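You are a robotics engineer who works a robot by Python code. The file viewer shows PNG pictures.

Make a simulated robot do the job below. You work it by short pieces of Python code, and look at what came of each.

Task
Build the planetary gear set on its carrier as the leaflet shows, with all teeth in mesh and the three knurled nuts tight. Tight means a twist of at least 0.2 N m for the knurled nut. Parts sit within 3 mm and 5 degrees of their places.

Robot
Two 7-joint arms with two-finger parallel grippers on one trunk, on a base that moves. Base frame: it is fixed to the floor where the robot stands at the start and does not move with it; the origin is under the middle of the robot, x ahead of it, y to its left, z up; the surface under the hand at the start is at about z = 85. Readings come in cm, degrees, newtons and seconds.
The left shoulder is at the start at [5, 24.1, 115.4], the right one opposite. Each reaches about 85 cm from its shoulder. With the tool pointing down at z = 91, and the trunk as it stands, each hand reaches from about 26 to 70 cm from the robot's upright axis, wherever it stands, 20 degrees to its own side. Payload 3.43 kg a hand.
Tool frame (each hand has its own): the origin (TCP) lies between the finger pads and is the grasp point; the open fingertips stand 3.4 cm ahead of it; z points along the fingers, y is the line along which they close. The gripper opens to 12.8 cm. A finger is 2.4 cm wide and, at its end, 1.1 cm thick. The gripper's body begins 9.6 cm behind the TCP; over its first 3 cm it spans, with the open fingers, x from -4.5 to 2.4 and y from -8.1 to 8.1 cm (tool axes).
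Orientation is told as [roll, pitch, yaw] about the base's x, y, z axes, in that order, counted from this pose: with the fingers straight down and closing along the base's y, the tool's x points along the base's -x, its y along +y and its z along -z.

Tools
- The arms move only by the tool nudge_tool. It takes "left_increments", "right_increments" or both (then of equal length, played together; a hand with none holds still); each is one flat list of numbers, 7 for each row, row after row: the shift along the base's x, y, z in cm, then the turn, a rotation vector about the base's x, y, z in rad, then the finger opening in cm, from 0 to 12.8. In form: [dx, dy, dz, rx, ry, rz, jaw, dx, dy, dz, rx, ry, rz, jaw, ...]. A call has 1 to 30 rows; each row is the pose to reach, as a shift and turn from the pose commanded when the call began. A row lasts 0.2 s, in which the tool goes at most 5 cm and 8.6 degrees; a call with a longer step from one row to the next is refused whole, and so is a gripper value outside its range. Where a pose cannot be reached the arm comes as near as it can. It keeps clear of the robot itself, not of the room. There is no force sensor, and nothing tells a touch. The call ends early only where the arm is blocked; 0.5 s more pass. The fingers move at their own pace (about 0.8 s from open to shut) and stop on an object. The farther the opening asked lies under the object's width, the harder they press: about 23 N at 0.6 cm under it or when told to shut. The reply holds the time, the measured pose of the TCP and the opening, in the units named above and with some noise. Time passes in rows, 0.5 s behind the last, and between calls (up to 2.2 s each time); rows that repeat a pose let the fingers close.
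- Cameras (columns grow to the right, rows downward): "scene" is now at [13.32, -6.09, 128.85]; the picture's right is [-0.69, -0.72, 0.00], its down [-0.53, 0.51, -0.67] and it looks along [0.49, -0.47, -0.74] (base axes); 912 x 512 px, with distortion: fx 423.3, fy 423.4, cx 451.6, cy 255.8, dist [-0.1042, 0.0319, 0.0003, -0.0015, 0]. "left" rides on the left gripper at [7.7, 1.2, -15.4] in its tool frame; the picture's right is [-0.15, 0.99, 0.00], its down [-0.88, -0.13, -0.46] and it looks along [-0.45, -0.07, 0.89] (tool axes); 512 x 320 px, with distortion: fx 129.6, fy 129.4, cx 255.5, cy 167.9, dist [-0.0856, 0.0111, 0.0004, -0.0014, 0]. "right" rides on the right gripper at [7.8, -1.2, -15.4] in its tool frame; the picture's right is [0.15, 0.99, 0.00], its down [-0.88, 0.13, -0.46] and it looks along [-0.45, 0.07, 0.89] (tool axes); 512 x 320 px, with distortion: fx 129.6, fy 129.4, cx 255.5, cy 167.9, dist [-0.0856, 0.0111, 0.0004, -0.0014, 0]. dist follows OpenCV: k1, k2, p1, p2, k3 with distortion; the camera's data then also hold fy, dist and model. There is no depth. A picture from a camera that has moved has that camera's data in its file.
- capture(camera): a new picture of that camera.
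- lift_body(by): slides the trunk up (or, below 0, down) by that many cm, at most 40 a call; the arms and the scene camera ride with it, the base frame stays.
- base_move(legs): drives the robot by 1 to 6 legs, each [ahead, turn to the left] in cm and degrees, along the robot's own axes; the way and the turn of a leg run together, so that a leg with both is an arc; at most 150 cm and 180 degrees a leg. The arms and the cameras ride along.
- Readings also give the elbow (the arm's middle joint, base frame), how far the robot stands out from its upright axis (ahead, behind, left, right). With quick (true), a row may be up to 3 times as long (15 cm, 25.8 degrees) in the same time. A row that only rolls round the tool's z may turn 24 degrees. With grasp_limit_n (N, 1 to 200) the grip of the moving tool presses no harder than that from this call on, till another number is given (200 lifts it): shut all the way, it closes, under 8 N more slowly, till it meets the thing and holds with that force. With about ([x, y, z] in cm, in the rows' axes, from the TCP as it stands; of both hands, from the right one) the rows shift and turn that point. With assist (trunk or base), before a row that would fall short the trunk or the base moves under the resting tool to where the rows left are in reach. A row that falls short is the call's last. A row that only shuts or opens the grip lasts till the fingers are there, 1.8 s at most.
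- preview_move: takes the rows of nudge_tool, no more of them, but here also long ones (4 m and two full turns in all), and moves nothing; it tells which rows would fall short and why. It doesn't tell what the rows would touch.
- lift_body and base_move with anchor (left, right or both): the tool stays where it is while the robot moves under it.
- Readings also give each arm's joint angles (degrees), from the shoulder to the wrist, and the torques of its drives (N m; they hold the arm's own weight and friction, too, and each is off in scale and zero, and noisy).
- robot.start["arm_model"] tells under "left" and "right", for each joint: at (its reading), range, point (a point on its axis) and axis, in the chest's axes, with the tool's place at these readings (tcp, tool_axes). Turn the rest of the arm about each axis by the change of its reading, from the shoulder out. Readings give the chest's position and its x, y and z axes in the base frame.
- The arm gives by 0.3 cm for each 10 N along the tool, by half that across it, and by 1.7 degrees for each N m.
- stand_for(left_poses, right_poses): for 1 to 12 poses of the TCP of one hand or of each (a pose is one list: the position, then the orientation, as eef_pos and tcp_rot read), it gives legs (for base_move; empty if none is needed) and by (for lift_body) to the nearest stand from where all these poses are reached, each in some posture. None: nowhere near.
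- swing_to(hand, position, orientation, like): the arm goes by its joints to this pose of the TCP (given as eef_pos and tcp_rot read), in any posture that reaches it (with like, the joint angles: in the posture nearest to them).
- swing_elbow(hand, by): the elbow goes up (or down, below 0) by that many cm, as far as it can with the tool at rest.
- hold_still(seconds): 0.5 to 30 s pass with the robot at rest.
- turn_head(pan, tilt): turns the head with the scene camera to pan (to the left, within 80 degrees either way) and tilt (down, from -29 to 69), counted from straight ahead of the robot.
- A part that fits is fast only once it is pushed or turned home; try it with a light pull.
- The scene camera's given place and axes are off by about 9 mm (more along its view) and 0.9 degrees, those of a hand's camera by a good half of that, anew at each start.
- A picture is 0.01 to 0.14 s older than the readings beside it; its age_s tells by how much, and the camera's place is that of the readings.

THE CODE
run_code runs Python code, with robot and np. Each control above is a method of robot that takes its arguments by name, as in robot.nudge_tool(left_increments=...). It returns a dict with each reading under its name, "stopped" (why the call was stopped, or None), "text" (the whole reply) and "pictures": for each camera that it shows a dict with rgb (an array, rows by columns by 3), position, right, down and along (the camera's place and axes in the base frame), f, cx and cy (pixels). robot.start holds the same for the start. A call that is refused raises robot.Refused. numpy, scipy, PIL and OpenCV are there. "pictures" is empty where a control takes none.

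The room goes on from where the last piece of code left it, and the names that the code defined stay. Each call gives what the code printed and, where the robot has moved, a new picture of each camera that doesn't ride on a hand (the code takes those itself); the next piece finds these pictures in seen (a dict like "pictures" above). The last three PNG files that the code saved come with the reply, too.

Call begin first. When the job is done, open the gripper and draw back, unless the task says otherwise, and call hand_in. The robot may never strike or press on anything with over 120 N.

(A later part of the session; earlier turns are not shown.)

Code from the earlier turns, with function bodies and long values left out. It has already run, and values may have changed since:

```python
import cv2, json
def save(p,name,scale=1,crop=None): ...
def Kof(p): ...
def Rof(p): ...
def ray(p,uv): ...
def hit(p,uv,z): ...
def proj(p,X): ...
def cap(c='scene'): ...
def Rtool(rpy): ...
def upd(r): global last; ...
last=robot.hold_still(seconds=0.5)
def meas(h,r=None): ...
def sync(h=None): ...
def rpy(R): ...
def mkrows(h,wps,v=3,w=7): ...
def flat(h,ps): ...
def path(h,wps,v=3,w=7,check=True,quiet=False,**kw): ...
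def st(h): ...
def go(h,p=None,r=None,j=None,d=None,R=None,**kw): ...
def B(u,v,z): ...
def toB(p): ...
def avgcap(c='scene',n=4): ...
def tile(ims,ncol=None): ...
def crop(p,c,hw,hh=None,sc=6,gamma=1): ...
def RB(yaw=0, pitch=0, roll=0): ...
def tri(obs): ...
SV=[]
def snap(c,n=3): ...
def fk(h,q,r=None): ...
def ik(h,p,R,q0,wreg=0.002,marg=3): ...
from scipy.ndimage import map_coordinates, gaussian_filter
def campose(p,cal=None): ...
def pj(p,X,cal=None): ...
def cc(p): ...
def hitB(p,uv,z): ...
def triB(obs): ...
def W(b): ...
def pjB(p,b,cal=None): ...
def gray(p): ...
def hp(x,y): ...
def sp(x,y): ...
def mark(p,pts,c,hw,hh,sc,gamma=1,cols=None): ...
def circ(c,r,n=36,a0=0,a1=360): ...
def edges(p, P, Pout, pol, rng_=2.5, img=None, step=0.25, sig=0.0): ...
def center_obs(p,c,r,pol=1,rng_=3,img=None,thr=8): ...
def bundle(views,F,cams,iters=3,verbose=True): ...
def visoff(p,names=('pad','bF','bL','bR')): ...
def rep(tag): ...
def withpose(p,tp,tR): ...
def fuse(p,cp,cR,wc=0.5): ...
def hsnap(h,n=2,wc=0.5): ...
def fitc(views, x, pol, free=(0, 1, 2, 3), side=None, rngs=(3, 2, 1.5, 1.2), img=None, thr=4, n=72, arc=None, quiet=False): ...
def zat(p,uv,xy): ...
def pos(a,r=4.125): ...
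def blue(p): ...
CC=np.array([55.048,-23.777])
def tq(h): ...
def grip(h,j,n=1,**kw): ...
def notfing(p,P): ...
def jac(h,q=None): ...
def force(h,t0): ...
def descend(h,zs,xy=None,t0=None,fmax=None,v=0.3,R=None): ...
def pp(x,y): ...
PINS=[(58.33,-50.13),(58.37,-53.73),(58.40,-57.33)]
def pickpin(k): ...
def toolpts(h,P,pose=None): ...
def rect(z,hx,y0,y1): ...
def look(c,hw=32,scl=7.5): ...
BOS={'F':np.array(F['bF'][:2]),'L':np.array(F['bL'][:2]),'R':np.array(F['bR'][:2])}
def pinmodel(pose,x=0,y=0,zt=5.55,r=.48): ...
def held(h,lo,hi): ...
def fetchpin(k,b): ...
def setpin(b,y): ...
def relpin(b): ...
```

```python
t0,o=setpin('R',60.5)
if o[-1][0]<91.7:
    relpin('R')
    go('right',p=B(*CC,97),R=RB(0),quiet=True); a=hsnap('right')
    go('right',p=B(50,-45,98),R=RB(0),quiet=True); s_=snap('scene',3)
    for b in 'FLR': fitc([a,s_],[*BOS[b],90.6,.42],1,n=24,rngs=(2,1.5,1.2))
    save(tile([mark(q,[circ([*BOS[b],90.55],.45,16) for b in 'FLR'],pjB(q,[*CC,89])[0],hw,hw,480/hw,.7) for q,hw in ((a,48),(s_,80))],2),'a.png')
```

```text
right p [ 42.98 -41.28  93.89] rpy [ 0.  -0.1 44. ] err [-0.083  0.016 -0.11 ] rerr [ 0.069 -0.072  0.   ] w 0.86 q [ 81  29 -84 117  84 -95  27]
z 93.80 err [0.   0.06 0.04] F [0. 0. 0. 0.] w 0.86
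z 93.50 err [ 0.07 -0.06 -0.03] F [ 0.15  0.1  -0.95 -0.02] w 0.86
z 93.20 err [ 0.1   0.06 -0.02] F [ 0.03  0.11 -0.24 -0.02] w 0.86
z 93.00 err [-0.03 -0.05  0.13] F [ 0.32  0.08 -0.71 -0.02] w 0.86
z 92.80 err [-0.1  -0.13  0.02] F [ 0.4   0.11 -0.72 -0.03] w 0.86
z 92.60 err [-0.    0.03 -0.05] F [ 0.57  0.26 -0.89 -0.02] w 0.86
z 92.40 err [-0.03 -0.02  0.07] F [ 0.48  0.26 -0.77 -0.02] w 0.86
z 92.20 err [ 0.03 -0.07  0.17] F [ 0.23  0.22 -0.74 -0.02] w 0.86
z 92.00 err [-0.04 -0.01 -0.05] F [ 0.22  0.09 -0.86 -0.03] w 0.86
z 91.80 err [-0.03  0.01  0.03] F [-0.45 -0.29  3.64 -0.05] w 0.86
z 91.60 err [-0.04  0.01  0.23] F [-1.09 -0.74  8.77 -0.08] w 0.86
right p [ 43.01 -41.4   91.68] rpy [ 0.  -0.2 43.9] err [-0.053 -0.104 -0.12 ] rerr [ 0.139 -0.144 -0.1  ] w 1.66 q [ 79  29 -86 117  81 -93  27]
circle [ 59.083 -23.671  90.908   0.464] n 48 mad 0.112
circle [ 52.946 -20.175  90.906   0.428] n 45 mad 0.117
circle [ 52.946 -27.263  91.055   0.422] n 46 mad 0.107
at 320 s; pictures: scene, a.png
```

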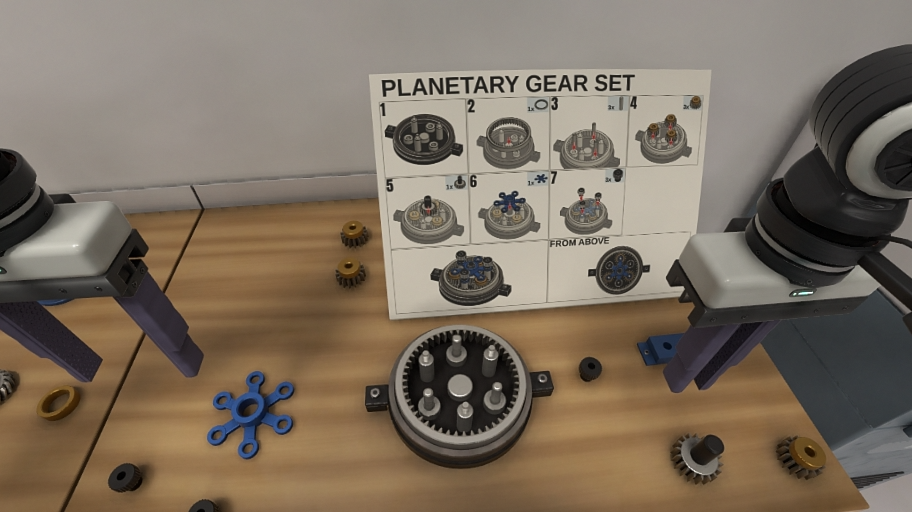

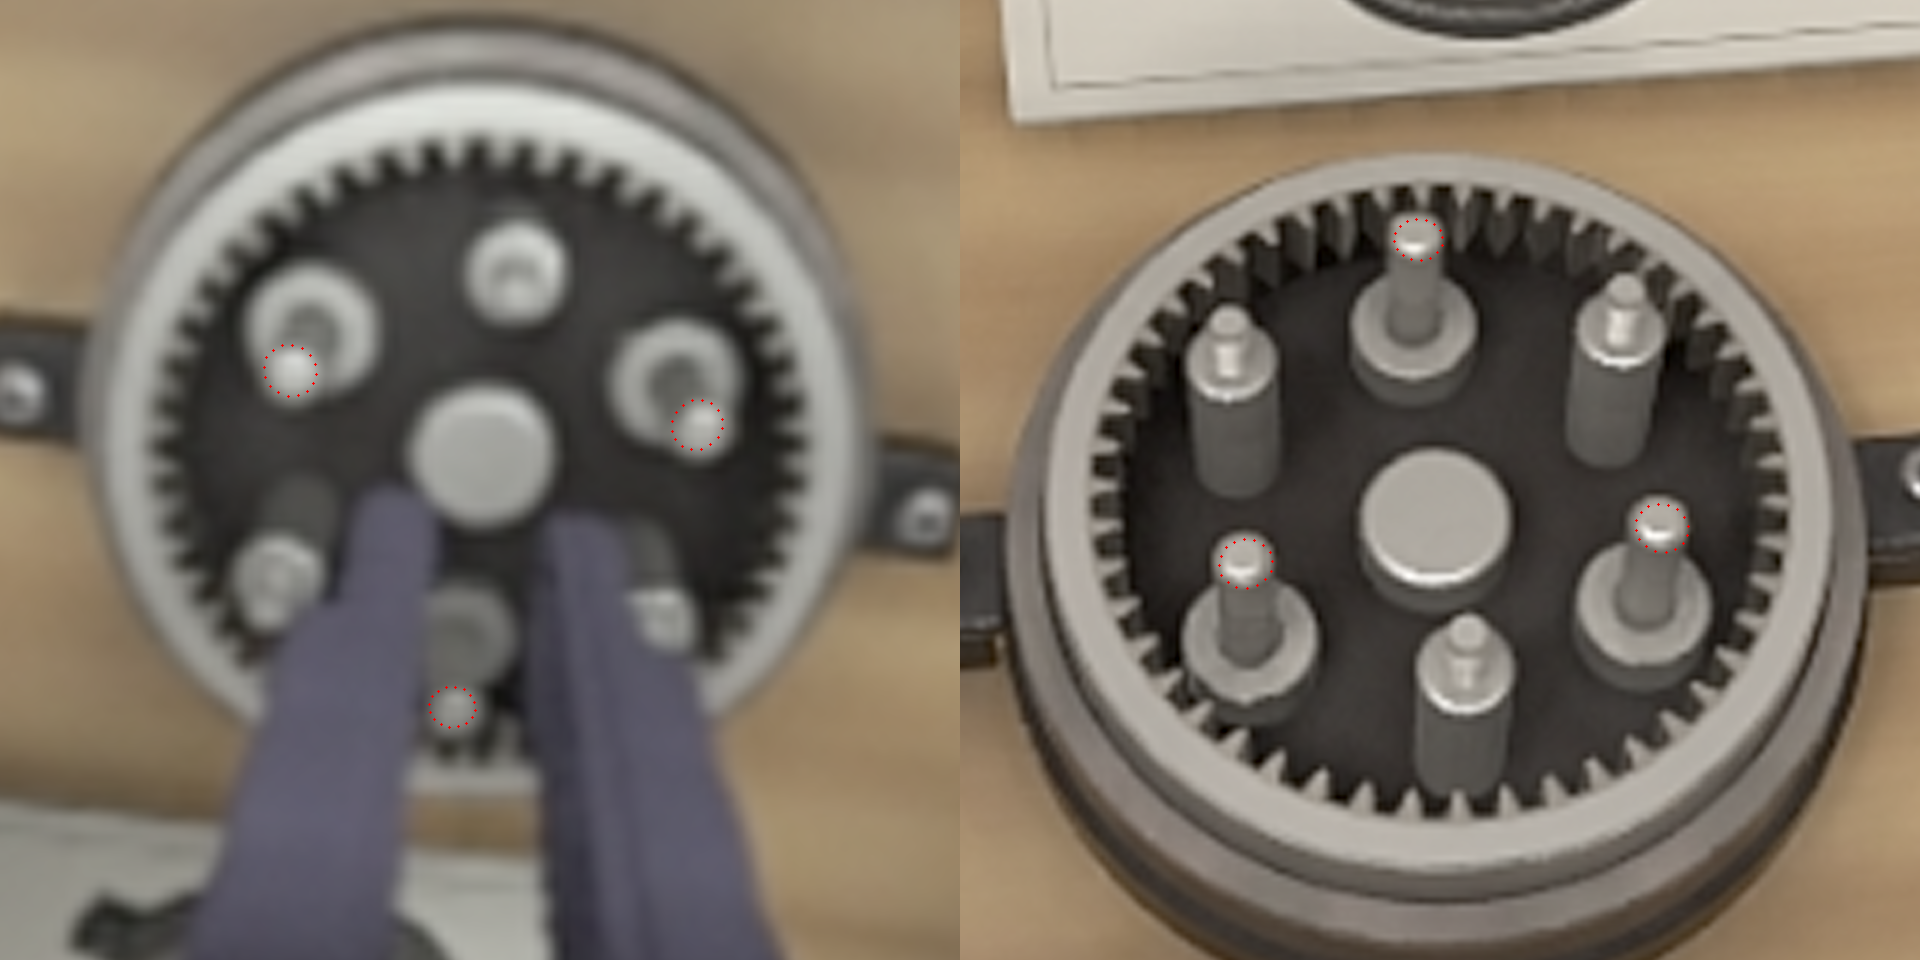

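```python
def polar(p,c,r,z,n=720,img=None):
    g=gray(p) if img is None else img; u=pjB(p,circ([c[0],c[1],z],r,n))
    return map_coordinates(g,[u[:,1],u[:,0]],order=3,mode='nearest')
def spec(p,c,rs,z,ks,img=None,wfun=None):
    t=np.radians(np.arange(720)/2); s=np.mean([polar(p,c,r,z,img=img) for r in rs],0)
    w=np.ones(720) if wfun is None else wfun(np.degrees(t)).astype(float)
    s=s-gaussian_filter(s,720/np.mean(ks)/2,mode='wrap')
    C=np.array([(w*s*np.exp(1j*k*t)).sum()/w.sum() for k in ks]); return np.abs(C),np.degrees(np.angle(C))/np.array(ks)
for q in (a,s_):
    ks=list(range(44,53)); m,ph=spec(q,CC+[.03,-.02],[5.9,6.0,6.1],88.92,ks); print(m.round(1),ks[np.argmax(m)],ph[np.argmax(m)])
print(hitB(s_,(809,452),87.4),hitB(s_,(714,443),89.5),hitB(s_,(697,458),86.4))
GV=[]
go('right',p=B(46,-55,96),R=RB(0),j=9,n=4); GV.append(hsnap('right'))
go('right',p=B(44,-59,94),R=RB(0)); GV.append(hsnap('right'))
go('right',p=B(44,-59,94),R=RB(90)); GV.append(hsnap('right'))
go('right',p=B(44,-57,95),R=RB(170)); GV.append(hsnap('right'))
go('right',p=B(44,-59,95),R=RB(60),quiet=True)
go('right',p=B(44,-57,95),R=RB(-80)); GV.append(hsnap('right'))
save(tile([crop(p,pjB(p,[43.3,-59.5,87])[0],24,24,13) for p in GV],3),'a.png')
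```

```text
[1.2 0.7 1.4 7.5 9.  1.9 0.6 0.8 0.5] 48 -2.8808219203033194
[ 0.6  0.9  3.8 11.8 16.2  5.7  1.2  0.9  0.7] 48 -2.419532634865345
[ 43.718 -59.527  87.4  ] [ 45.26  -48.212  89.5  ] [ 44.9   -47.667  86.4  ]
right p [ 28.49 -65.84  95.96] rpy [  0.3  -0.1 -16.5] err [ 0.005 -0.04  -0.04 ] rerr [ 0.259 -0.181  0.   ] w 8.97 q [ 75  91 -73 136  92 -91  45]
right p [ 25.43 -69.13  93.9 ] rpy [  0.3  -0.2 -16.6] err [-0.001 -0.063 -0.1  ] rerr [ 0.231 -0.277 -0.099] w 8.97 q [ 74 101 -78 136  90 -85  35]
right p [ 25.47 -69.13  93.91] rpy [-0.1 -0.1 73.6] err [ 0.039 -0.063 -0.09 ] rerr [ 0.068 -0.124  0.1  ] w 8.97 q [ 71 100 -74 135  90 -86 -55]
right p [ 26.   -67.11  94.91] rpy [  0.3   0.1 153.5] err [ 0.001  0.039 -0.09 ] rerr [-0.313  0.044 -0.   ] w 8.97 q [  69   98  -69  138   92  -88 -130]
right p [ 26.02 -67.1   94.95] rpy [ -0.1  -0.2 -96.5] err [ 0.021  0.049 -0.05 ] rerr [-0.187  0.122 -0.   ] w 8.97 q [ 64  98 -64 138  92 -88 120]
at 336 s; pictures: scene, a.png
```

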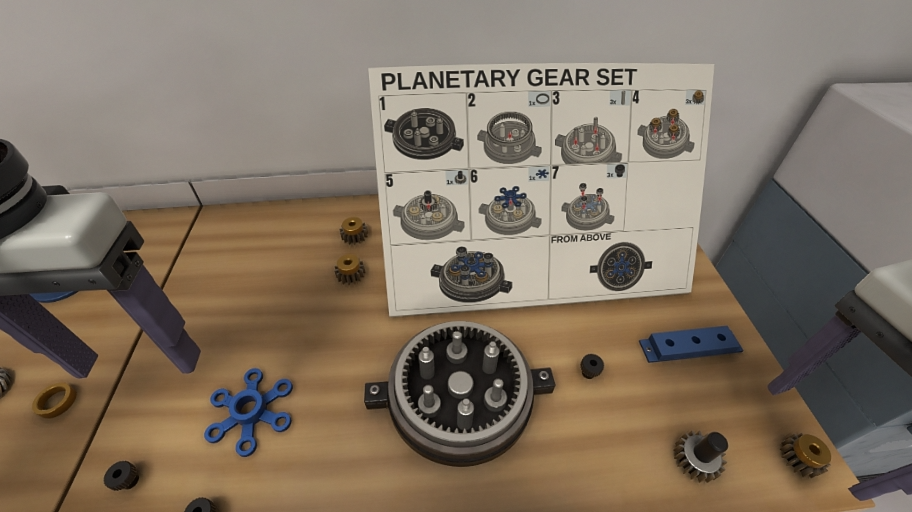

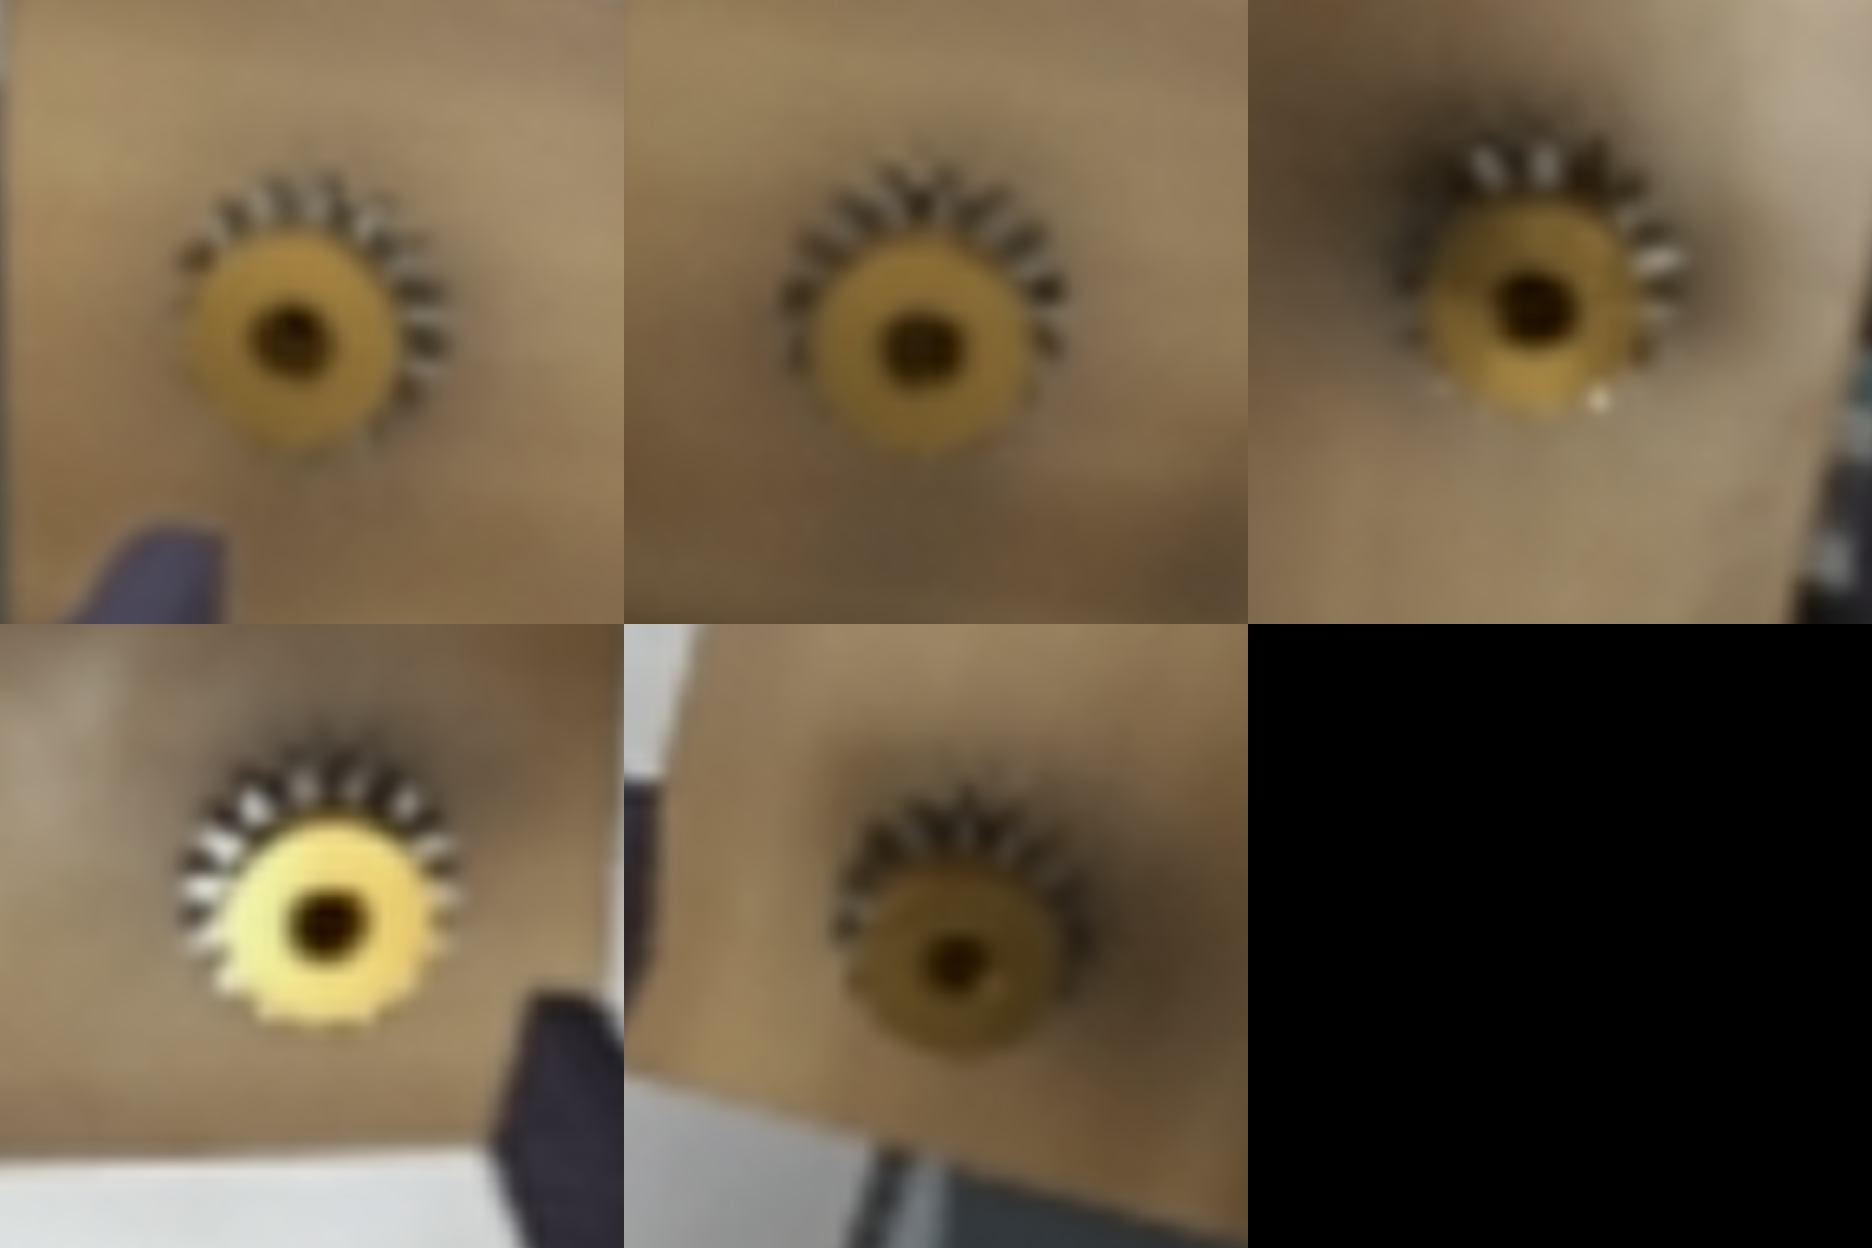

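```python
def yel(p):
    if '_y' not in p:
        f=p['f32']; p['_y']=200*((f[...,0]+f[...,1])/2-f[...,2])/(f.mean(2)+15)
    return p['_y']
sc=snap('scene',4)
x0=triB([(GV[0],pjB(GV[0],[43.3,-59.5,87])[0]+np.array([290-312,342-312])/13),(GV[1],pjB(GV[1],[43.3,-59.5,87])[0]+np.array([922-624-312,349-312])/13),(GV[2],pjB(GV[2],[43.3,-59.5,87])[0]+np.array([1535-1248-312,308-312])/13),(GV[3],pjB(GV[3],[43.3,-59.5,87])[0]+np.array([327-312,925-624-312])/13)]);print(x0)
hole=fitc(GV,[*x0,.52],-1,n=24,rngs=(2,1.5,1.2))
hub=fitc(GV,[*hole[:3],1.45],1,img=yel,n=48,rngs=(2,1.5,1.2),thr=2)
hub2=fitc(GV+[sc],hub,1,img=yel,n=48,rngs=(2,1.5,1.2),side='far',thr=2)
disc=fitc(GV[:3],[44.95,-47.75,86.4,1.9],1,img=blue,n=48,rngs=(3,2,1.5),side='near',thr=2)
sh=fitc([sc,SV[0],SV[2]]+GV[:3],[44.95,-47.75,89.8,.95],-1,n=48,rngs=(3,2,1.5),side='far')
P3=hub[:2]
im1=mark(sc,[circ(hub[:3],hub[3],48),circ([*P3,86.4],2.125,48),circ([*P3,85],2.125,48)],pjB(sc,[*P3,86.5])[0],40,40,12,.7,[(255,0,0),(0,255,0),(0,128,255)])
im2=mark(sc,[circ(sh[:3],sh[3],48),circ(disc[:3],disc[3],48),circ([*disc[:2],85],2.5,48)],pjB(sc,[*disc[:2],87])[0],40,40,12,.7,[(255,0,0),(0,255,0),(0,128,255)])
im3=[mark(p,[circ(sh[:3],sh[3],24),circ(disc[:3],disc[3],24)],pjB(p,[*disc[:2],87])[0],24,20,20,.7,[(255,0,0),(0,255,0)]) for p in (GV[0],GV[2])]
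save(tile([im1,im2]+im3,2),'a.png')
```

```text
[ 43.67  -59.672  87.535]
circle [ 43.668 -59.657  87.556   0.544] n 120 mad 0.115
circle [ 43.73  -59.68   87.098   1.62 ] n 208 mad 0.237
circle [ 43.753 -59.673  87.426   1.514] n 141 mad 0.166
circle [ 45.112 -47.962  85.622   2.305] n 63 mad 0.284
circle [ 45.05  -47.977  89.784   0.98 ] n 131 mad 0.067
at 336 s; pictures: a.png
```

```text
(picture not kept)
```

```python
def nearw(p,c,half=75):
    d=toB(campose(p)[0])[:2]-np.array(c[:2]); a0=np.degrees(np.arctan2(d[1],d[0]))
    return lambda t: np.clip(np.cos(np.clip(np.abs((t-a0+180)%360-180)/half,0,1)*np.pi/2),0,1)**1
def bch(p): return p['f32'][...,2]
P3=np.array([43.70,-59.67]); SUN=np.array([45.05,-47.98])
for p in GV+[sc]:
    ks=list(range(12,20)); m,ph=spec(p,P3,[1.75,1.85,1.95],86.45,ks,bch(p),nearw(p,P3)); print('planet',m.round(1),ks[np.argmax(m)],ph[3].round(1))
for p in GV+[sc,SV[0],SV[2]]:
    ks=list(range(14,22)); m,ph=spec(p,SUN,[2.1,2.2,2.3],86.45,ks,bch(p),nearw(p,SUN,120)); print('sun',m.round(1),ks[np.argmax(m)],ph[4].round(1))
def unwrap(p,c,z,hw,sc=60,gamma=.7):
    g=np.arange(-hw,hw,1/sc); uu,vv=np.meshgrid(-g,-g,indexing='ij')
    px=pjB(p,np.c_[uu.ravel()+c[0],vv.ravel()+c[1],np.full(uu.size,z)]).reshape(*uu.shape,2).astype(np.float32)
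    o=cv2.remap(p['f32'],px[...,0],px[...,1],cv2.INTER_CUBIC); return (255*(np.clip(o,0,255)/255)**gamma).astype(np.uint8)
def spokes(im,c,c0,hw,sc,N,ph,r0,r1,col=(255,0,0)):
    for k in range(N):
        t=np.radians(ph+360*k/N); f=lambda r:(int(round((hw-(c[1]-c0[1])-r*np.sin(t))*sc)),int(round((hw-(c[0]-c0[0])-r*np.cos(t))*sc)))
        cv2.line(im,f(r0),f(r1),col,1)
    return im
save(tile([unwrap(p,P3,86.45,3,100) for p in GV+[sc]],3),'a.png')
```

```text
planet [3.2 6.8 9.4 9.  5.9 2.  0.8 1.3] 14 10.2
planet [2.6 5.2 6.9 6.4 3.9 1.1 0.5 0.7] 14 9.0
planet [6.7 7.  7.  6.  4.2 2.2 1.5 1.9] 13 9.9
planet [ 8.  14.6 19.3 18.2 11.7  5.   4.3  3.7] 14 9.9
planet [2.1 3.5 4.3 4.3 3.3 2.  0.9 0.5] 14 9.1
planet [1.3 2.  4.  6.2 7.  6.2 4.2 2.3] 16 8.3
sun [1.3 1.7 1.3 6.2 9.  6.6 2.6 0.4] 18 1.6
sun [1.2 1.8 2.5 6.1 6.5 3.5 1.4 1.2] 18 1.1
sun [0.9 0.9 2.3 5.  5.2 2.9 0.9 0.5] 18 2.0
sun [ 1.7  2.5  7.9 17.  19.7 13.3  6.5  2.6] 18 -0.1
sun [ 0.7  2.6  8.2 14.6 13.8  6.   1.5  1.2] 17 1.4
sun [ 0.9  1.7  2.6 10.4 13.2  8.   2.1  0.5] 18 1.4
sun [ 1.6  2.6  2.1 10.1 12.9  7.6  1.9  0.7] 18 1.4
sun [ 0.8  1.5  3.1 11.6 14.2  8.1  1.7  0.3] 18 1.5
at 336 s; pictures: a.png
```

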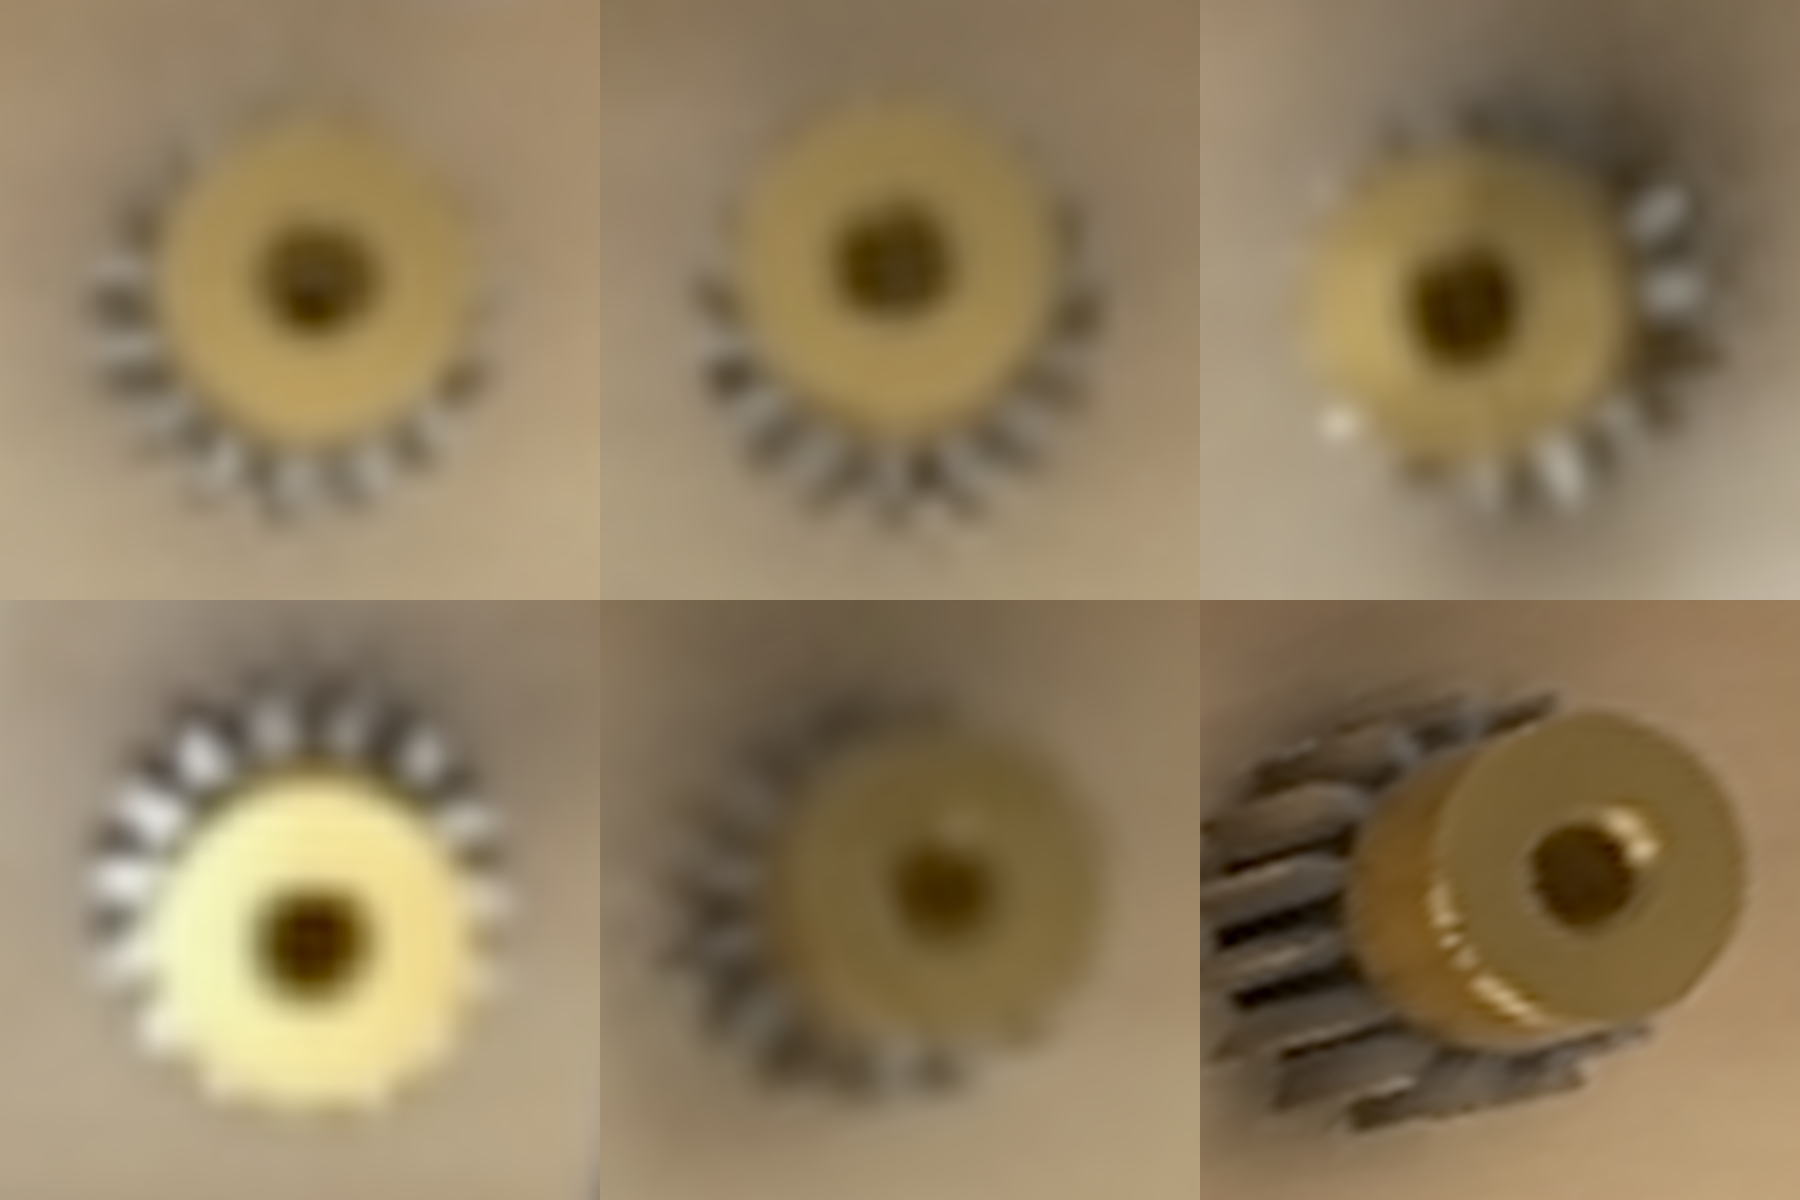

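```python
go('right',p=B(*P3,95),R=RB(0),j=4.4)
go('right',p=B(*P3,91.5),v=1,quiet=True)
t0,o=descend('right',[90.9,90.5,90.25,90.1],fmax=3)
grip('right',0,3,grasp_limit_n=200); print(force('right',t0))
aG=hsnap('right')
for z in [90.4,90.9,91.5,92.2]:
    go('right',p=B(*P3,z),v=.3,quiet=True); print(last['right_gripper_width'],force('right',t0))
aH=hsnap('right'); sc=snap('scene')
def inhand(p,h='right'):
    # the same picture, posed as if the tool stood at a fixed reference pose
    return withpose(p,B(0,0,90.1),RB(0))
for q in (aG,aH):
    qq=inhand(q); hl=fitc([qq],[0,0,87.55,.54],-1,free=(0,1),n=24,rngs=(2,1.5,1.2))
    m,ph=spec(qq,hl[:2],[1.75,1.85,1.95],86.45,[15],bch(qq),nearw(qq,hl,55)); print(m,ph)
save(tile([unwrap(inhand(aG),[0,0],86.45,3,100),unwrap(inhand(aH),[0,0],86.45,3,100),crop(sc,pjB(sc,[*P3,89])[0],50,50,6,.7)],3),'a.png')
```

```text
right p [ 25.01 -69.58  94.88] rpy [  0.3  -0.1 -16.5] err [ 0.057  0.044 -0.12 ] rerr [ 0.259 -0.181  0.   ] w 4.42 q [ 61 103 -63 135  94 -85  33]
z 90.90 err [-0.08  0.06  0.08] F [0. 0. 0. 0.] w 4.42
z 90.50 err [-0.01 -0.04  0.02] F [-0.13 -0.2   0.48 -0.01] w 4.42
z 90.25 err [ 0.05 -0.22 -0.08] F [-0.08 -0.02  0.3   0.03] w 4.42
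z 90.10 err [ 0.09  0.01 -0.06] F [-0.11 -0.02  0.91  0.03] w 4.42
right p [ 25.04 -69.65  90.03] rpy [  0.2  -0.1 -16.6] err [ 0.087 -0.026 -0.07 ] rerr [ 0.163 -0.153 -0.1  ] w 3.07 q [ 64 101 -77 134  84 -77  34]
[ 0.616 -0.583 -1.127  0.023]
3.07 [ 0.572 -0.209 -4.242 -0.008]
3.07 [ 0.311 -0.101 -3.361  0.02 ]
3.07 [ 0.449 -0.138 -3.892  0.015]
3.07 [ 0.418 -0.132 -3.237  0.018]
circle [-0.056 -0.015 87.55   0.54 ] n 24 mad 0.181
[9.544] [9.575]
circle [-0.053 -0.021 87.55   0.54 ] n 24 mad 0.128
[8.796] [9.422]
at 346 s; pictures: scene, a.png
```

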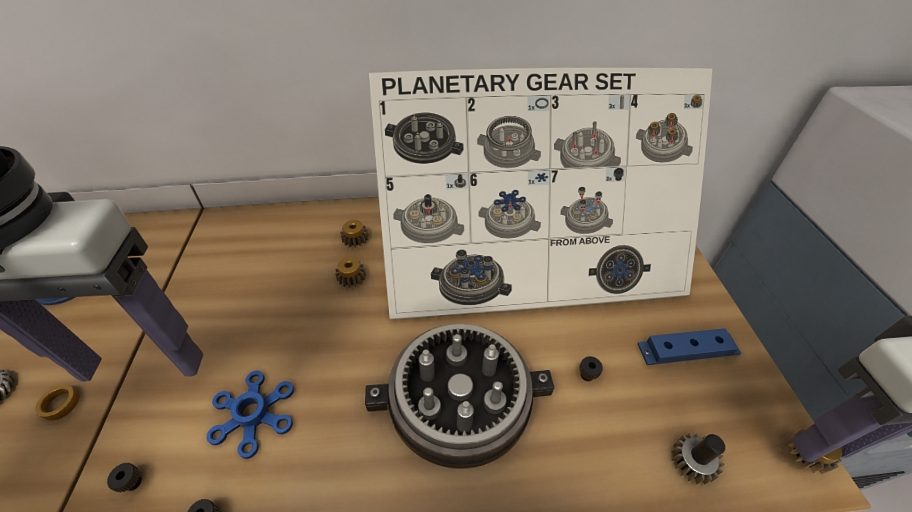

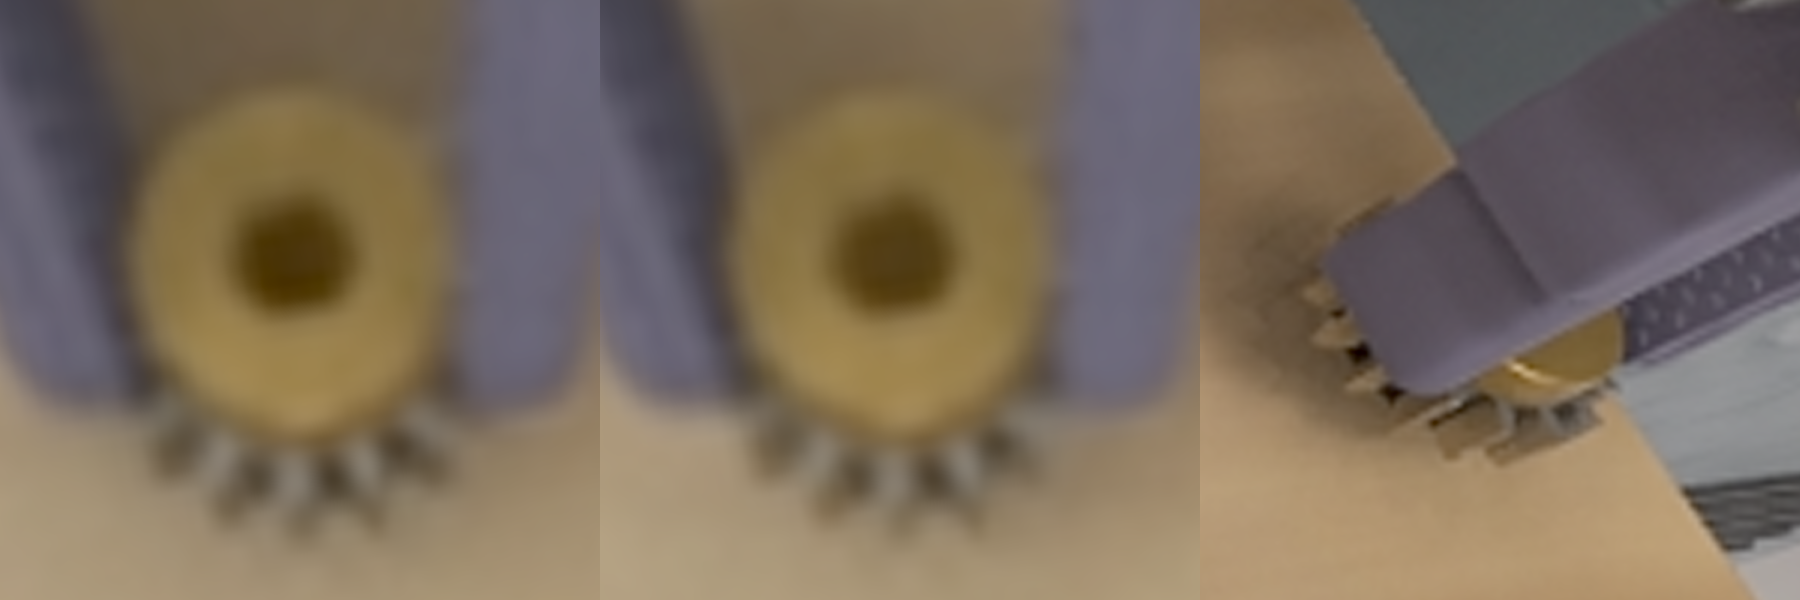

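```python
go('right',p=B(*P3,98),v=.5,quiet=True); held('right',2.9,3.2)
go('right',p=B(50,-40,98),R=RB(30),v=1.2,w=4,quiet=True); held('right',2.9,3.2)
go('right',p=B(*BOS['R'],98),R=RB(60.5),v=1.2,w=4); held('right',2.9,3.2)
aH=hsnap('right',3); sc=snap('scene',3)
def win(a0,half): return lambda t: np.cos(np.clip(np.abs((t-a0+180)%360-180)/half,0,1)*np.pi/2)
ALP={'F':0.5,'L':120.5,'R':-119.5}
def ringphase(p,b,half=22):
    # local picture offset from the centre pad, then the phase of the ring teeth near boss b
    m,ph=spec(p,CC,[5.9,6.0,6.1],88.92,[48],None,win(ALP[b],half)); return m[0].round(1),ph[0].round(2)
def planet_in_hand(q,zt=90.1):
    qq=inhand(q); hl=fitc([qq],[0,0,87.55,.54],-1,free=(0,1),n=24,rngs=(2,1.5,1.2),quiet=True)
    m,ph=spec(qq,hl[:2],[1.75,1.85,1.95],86.45,[15],bch(qq),nearw(qq,hl,55)); return hl[:2],ph[0],m[0]
print(planet_in_hand(aH))
print('hand',[ringphase(aH,b) for b in 'FLR'],visoff(aH,['pad']) if 0 else '')
print('scene',[ringphase(sc,b) for b in 'FLR'])
print('scene before',[ringphase(s_,b) for b in 'FLR'],visoff(s_,['pad']))
print('hand before',[ringphase(a,b) for b in 'FLR'],visoff(a,['pad']))
save(tile([spokes(unwrap(q,CC,88.92,7.5,64),CC,CC,7.5,64,48,-2.6,6.3,6.8) for q in (aH,s_)],2),'a.png')
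```

```text
right p [ 43.06 -41.22  98.05] rpy [ 0.  -0.2 44. ] err [-0.003  0.076  0.05 ] rerr [ 0.139 -0.144  0.   ] w 3.07 q [  84   28  -77  117   89 -101   28]
(array([-0.05 ,  0.039]), np.float64(10.669276231393424), np.float64(11.95819630717737))
hand [(np.float64(2.6), np.float64(-1.42)), (np.float64(0.2), np.float64(-0.35)), (np.float64(15.7), np.float64(-3.22))] 
scene [(np.float64(6.2), np.float64(-2.67)), (np.float64(23.0), np.float64(-3.35)), (np.float64(18.8), np.float64(-1.3))]
scene before [(np.float64(13.2), np.float64(-2.37)), (np.float64(24.1), np.float64(-3.57)), (np.float64(22.6), np.float64(-1.19))] (array([0.051, 0.044]), 1)
hand before [(np.float64(3.3), np.float64(-2.23)), (np.float64(13.4), np.float64(-3.65)), (np.float64(13.6), np.float64(-2.1))] (array([0.009, 0.047]), 1)
at 356 s; pictures: scene, a.png
```

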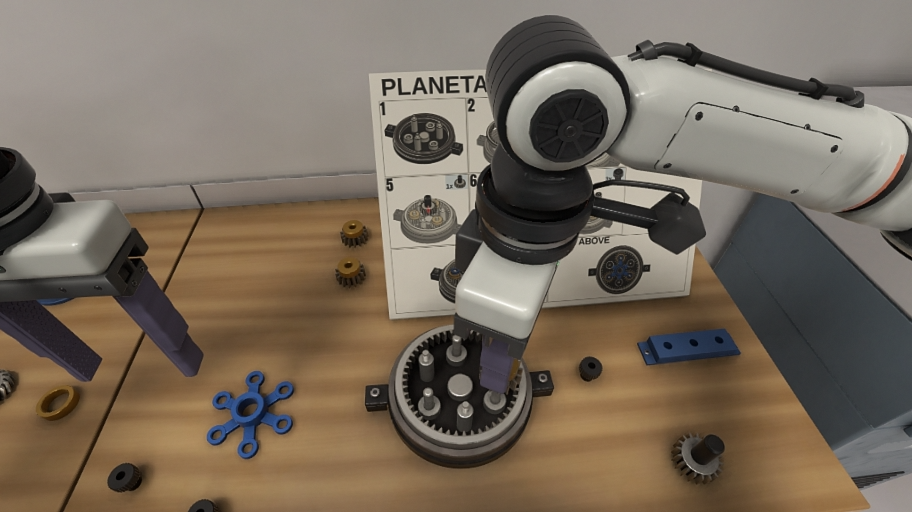

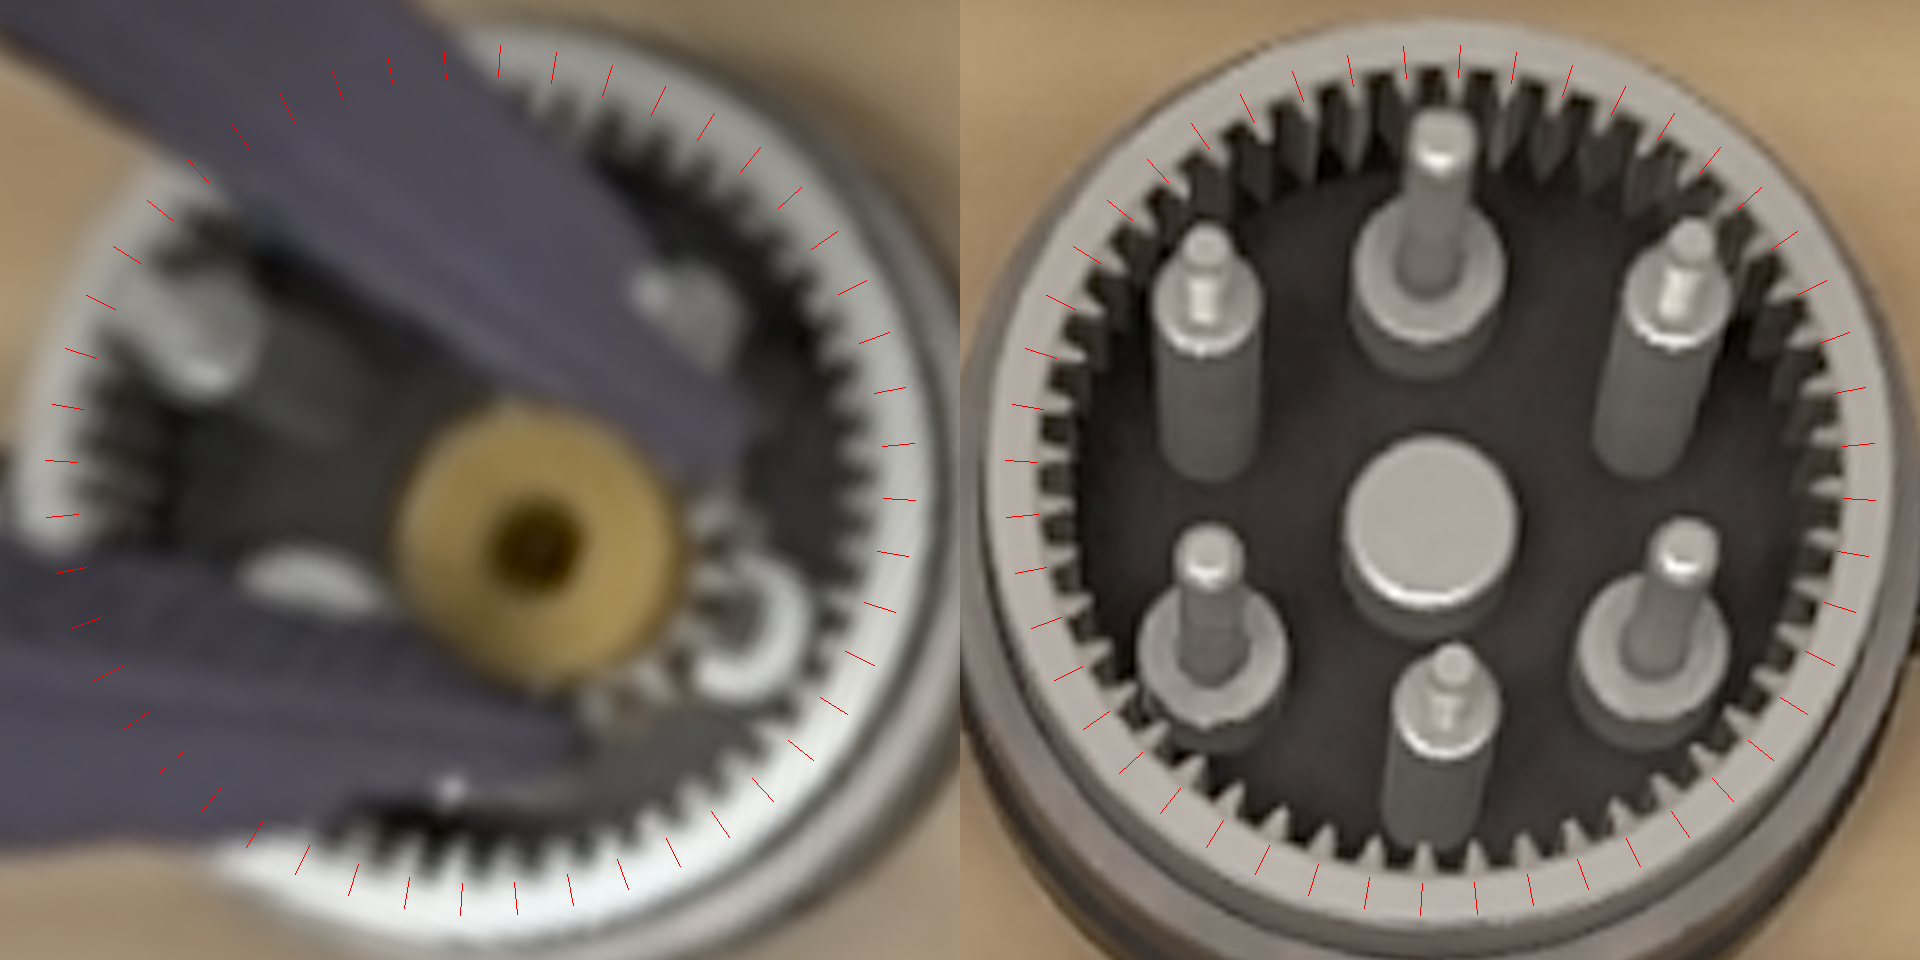

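```python
def rot2(a): a=np.radians(a); return np.array([[np.cos(a),-np.sin(a)],[np.sin(a),np.cos(a)]])
def meshyaw(b,phr,php,y0):
    d=(phr-ALP[b]+3.75)%7.5-3.75; y=ALP[b]+3.2*d+12-php; return y0+(y-y0+12)%24-12
y=meshyaw('R',-1.8,9.8,60.5); print(y)
xy=BOS['R']-rot2(y)@np.array([-.05,0])
go('right',p=B(*xy,96.6),R=RB(y),v=.7)
t0,o=descend('right',[96.3,96.0,95.8,95.6,95.4,95.2,95.0,94.7,94.4],fmax=4)
aH=hsnap('right',3); sc=snap('scene',3)
print(planet_in_hand(aH),ringphase(aH,'R'))
zt=o[-1][0]-3.65
m,ph=spec(aH,BOS['R'],[1.75,1.85,1.95],zt,[15],bch(aH),nearw(aH,BOS['R'],55)); print(ph)
save(tile([unwrap(aH,BOS['R'],88.92,4,100),crop(sc,pjB(sc,[*BOS['R'],89])[0],50,50,8,.7)],2),'a.png')
```

```text
67.34000000000003
right p [ 43.05 -41.42  96.71] rpy [-0.1  0.  50.6] err [-0.045 -0.162  0.11 ] rerr [-0.063 -0.077 -0.24 ] w 3.07 q [ 84  28 -80 117  88 -98  21]
z 96.30 err [-0.03 -0.08 -0.03] F [0. 0. 0. 0.] w 3.07
z 96.00 err [-0.06  0.16  0.02] F [-0.09 -0.13 -0.17 -0.  ] w 3.07
z 95.80 err [0.04 0.11 0.06] F [-0.02 -0.    0.13 -0.02] w 3.07
z 95.60 err [-0.1  -0.02  0.11] F [-0.09 -0.14  0.37 -0.02] w 3.07
z 95.40 err [0.02 0.02 0.01] F [-0.37 -0.26  1.36 -0.05] w 3.07
z 95.20 err [ 0.04  0.1  -0.03] F [-0.07 -0.08  0.07 -0.03] w 3.07
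z 95.00 err [0.06 0.09 0.07] F [-0.06 -0.12 -0.12 -0.01] w 3.07
z 94.70 err [ 0.05  0.09 -0.05] F [-0.07  0.03 -0.27 -0.02] w 3.07
z 94.40 err [-0.07  0.02 -0.01] F [-0.1  -0.16 -0.27 -0.03] w 3.07
(array([-0.029,  0.048]), np.float64(10.897346034119614), np.float64(15.543062098259721)) (np.float64(18.7), np.float64(-2.85))
[3.36]
at 362 s; pictures: scene, a.png
```

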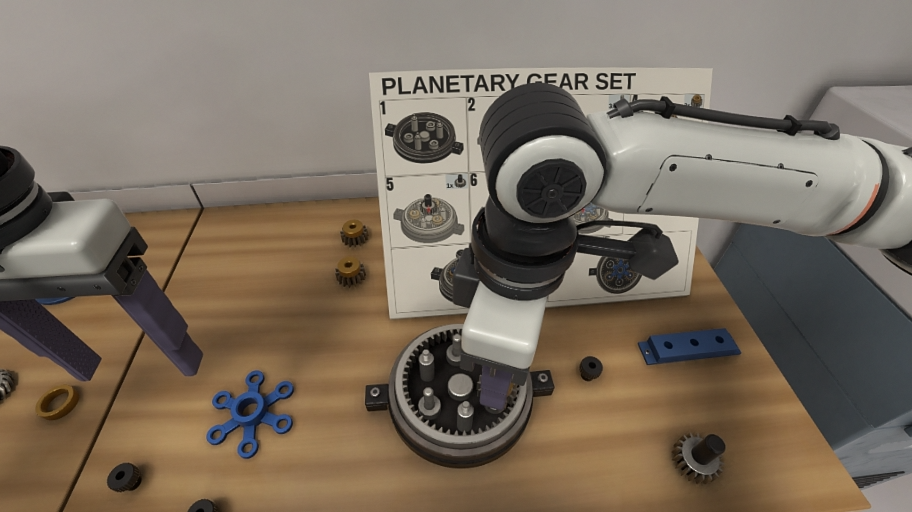

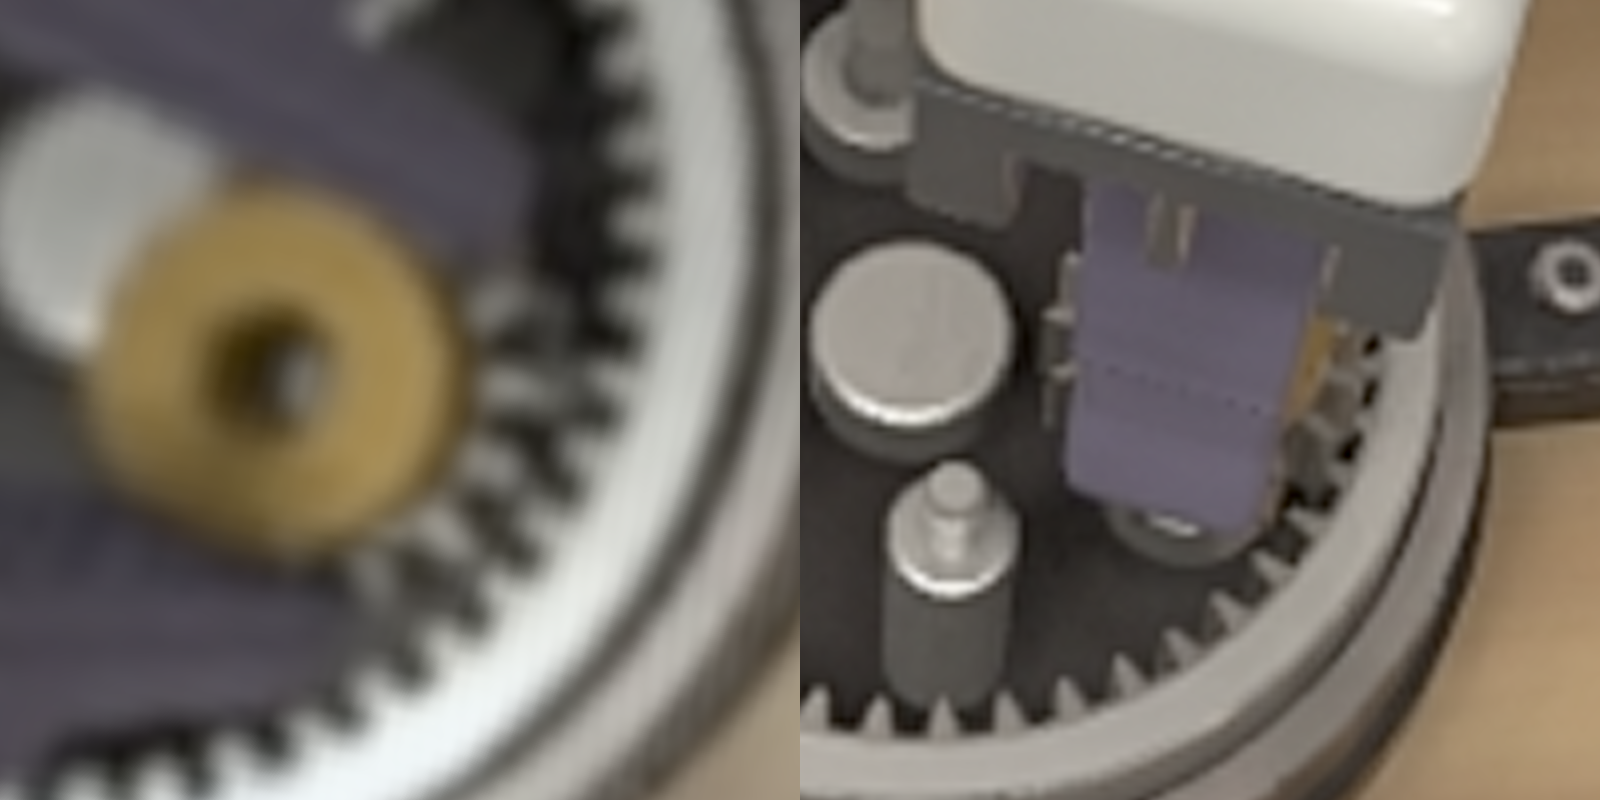

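```python
go('right',R=RB(y-1.2),quiet=True)
t0,o=descend('right',[94.2,94.05,93.9,93.7,93.5,93.2,93.0,92.8,92.6,92.4],fmax=4)
aH=hsnap('right',3); sc=snap('scene',3)
save(tile([unwrap(aH,BOS['R'],88.92,4,100),crop(sc,pjB(sc,[*BOS['R'],89])[0],50,50,8,.7)],2),'a.png')
```

```text
z 94.20 err [-0.1  -0.   -0.05] F [0. 0. 0. 0.] w 3.07
z 94.05 err [ 0.04  0.01 -0.02] F [-0.22 -0.04 -0.09  0.01] w 3.07
z 93.90 err [-0.04 -0.05 -0.09] F [-0.11  0.53 -0.71 -0.02] w 3.07
z 93.70 err [-0.07 -0.04  0.05] F [-0.37  0.39 -0.05 -0.01] w 3.07
z 93.50 err [ 0.12 -0.03 -0.08] F [-0.15  0.08  0.02 -0.01] w 3.07
z 93.20 err [-0.03 -0.09  0.05] F [-0.01  0.14 -0.18 -0.  ] w 3.07
z 93.00 err [ 0.02 -0.02 -0.01] F [ 0.12  0.33 -0.46  0.  ] w 3.07
z 92.80 err [ 0.03 -0.14 -0.08] F [-0.26  0.32 -0.29 -0.01] w 3.07
z 92.60 err [-0.05 -0.07  0.14] F [-0.45 -0.25  3.66 -0.03] w 3.07
z 92.40 err [-0.05 -0.07  0.34] F [-0.9  -0.69  8.24 -0.04] w 3.07
at 367 s; pictures: scene, a.png
```

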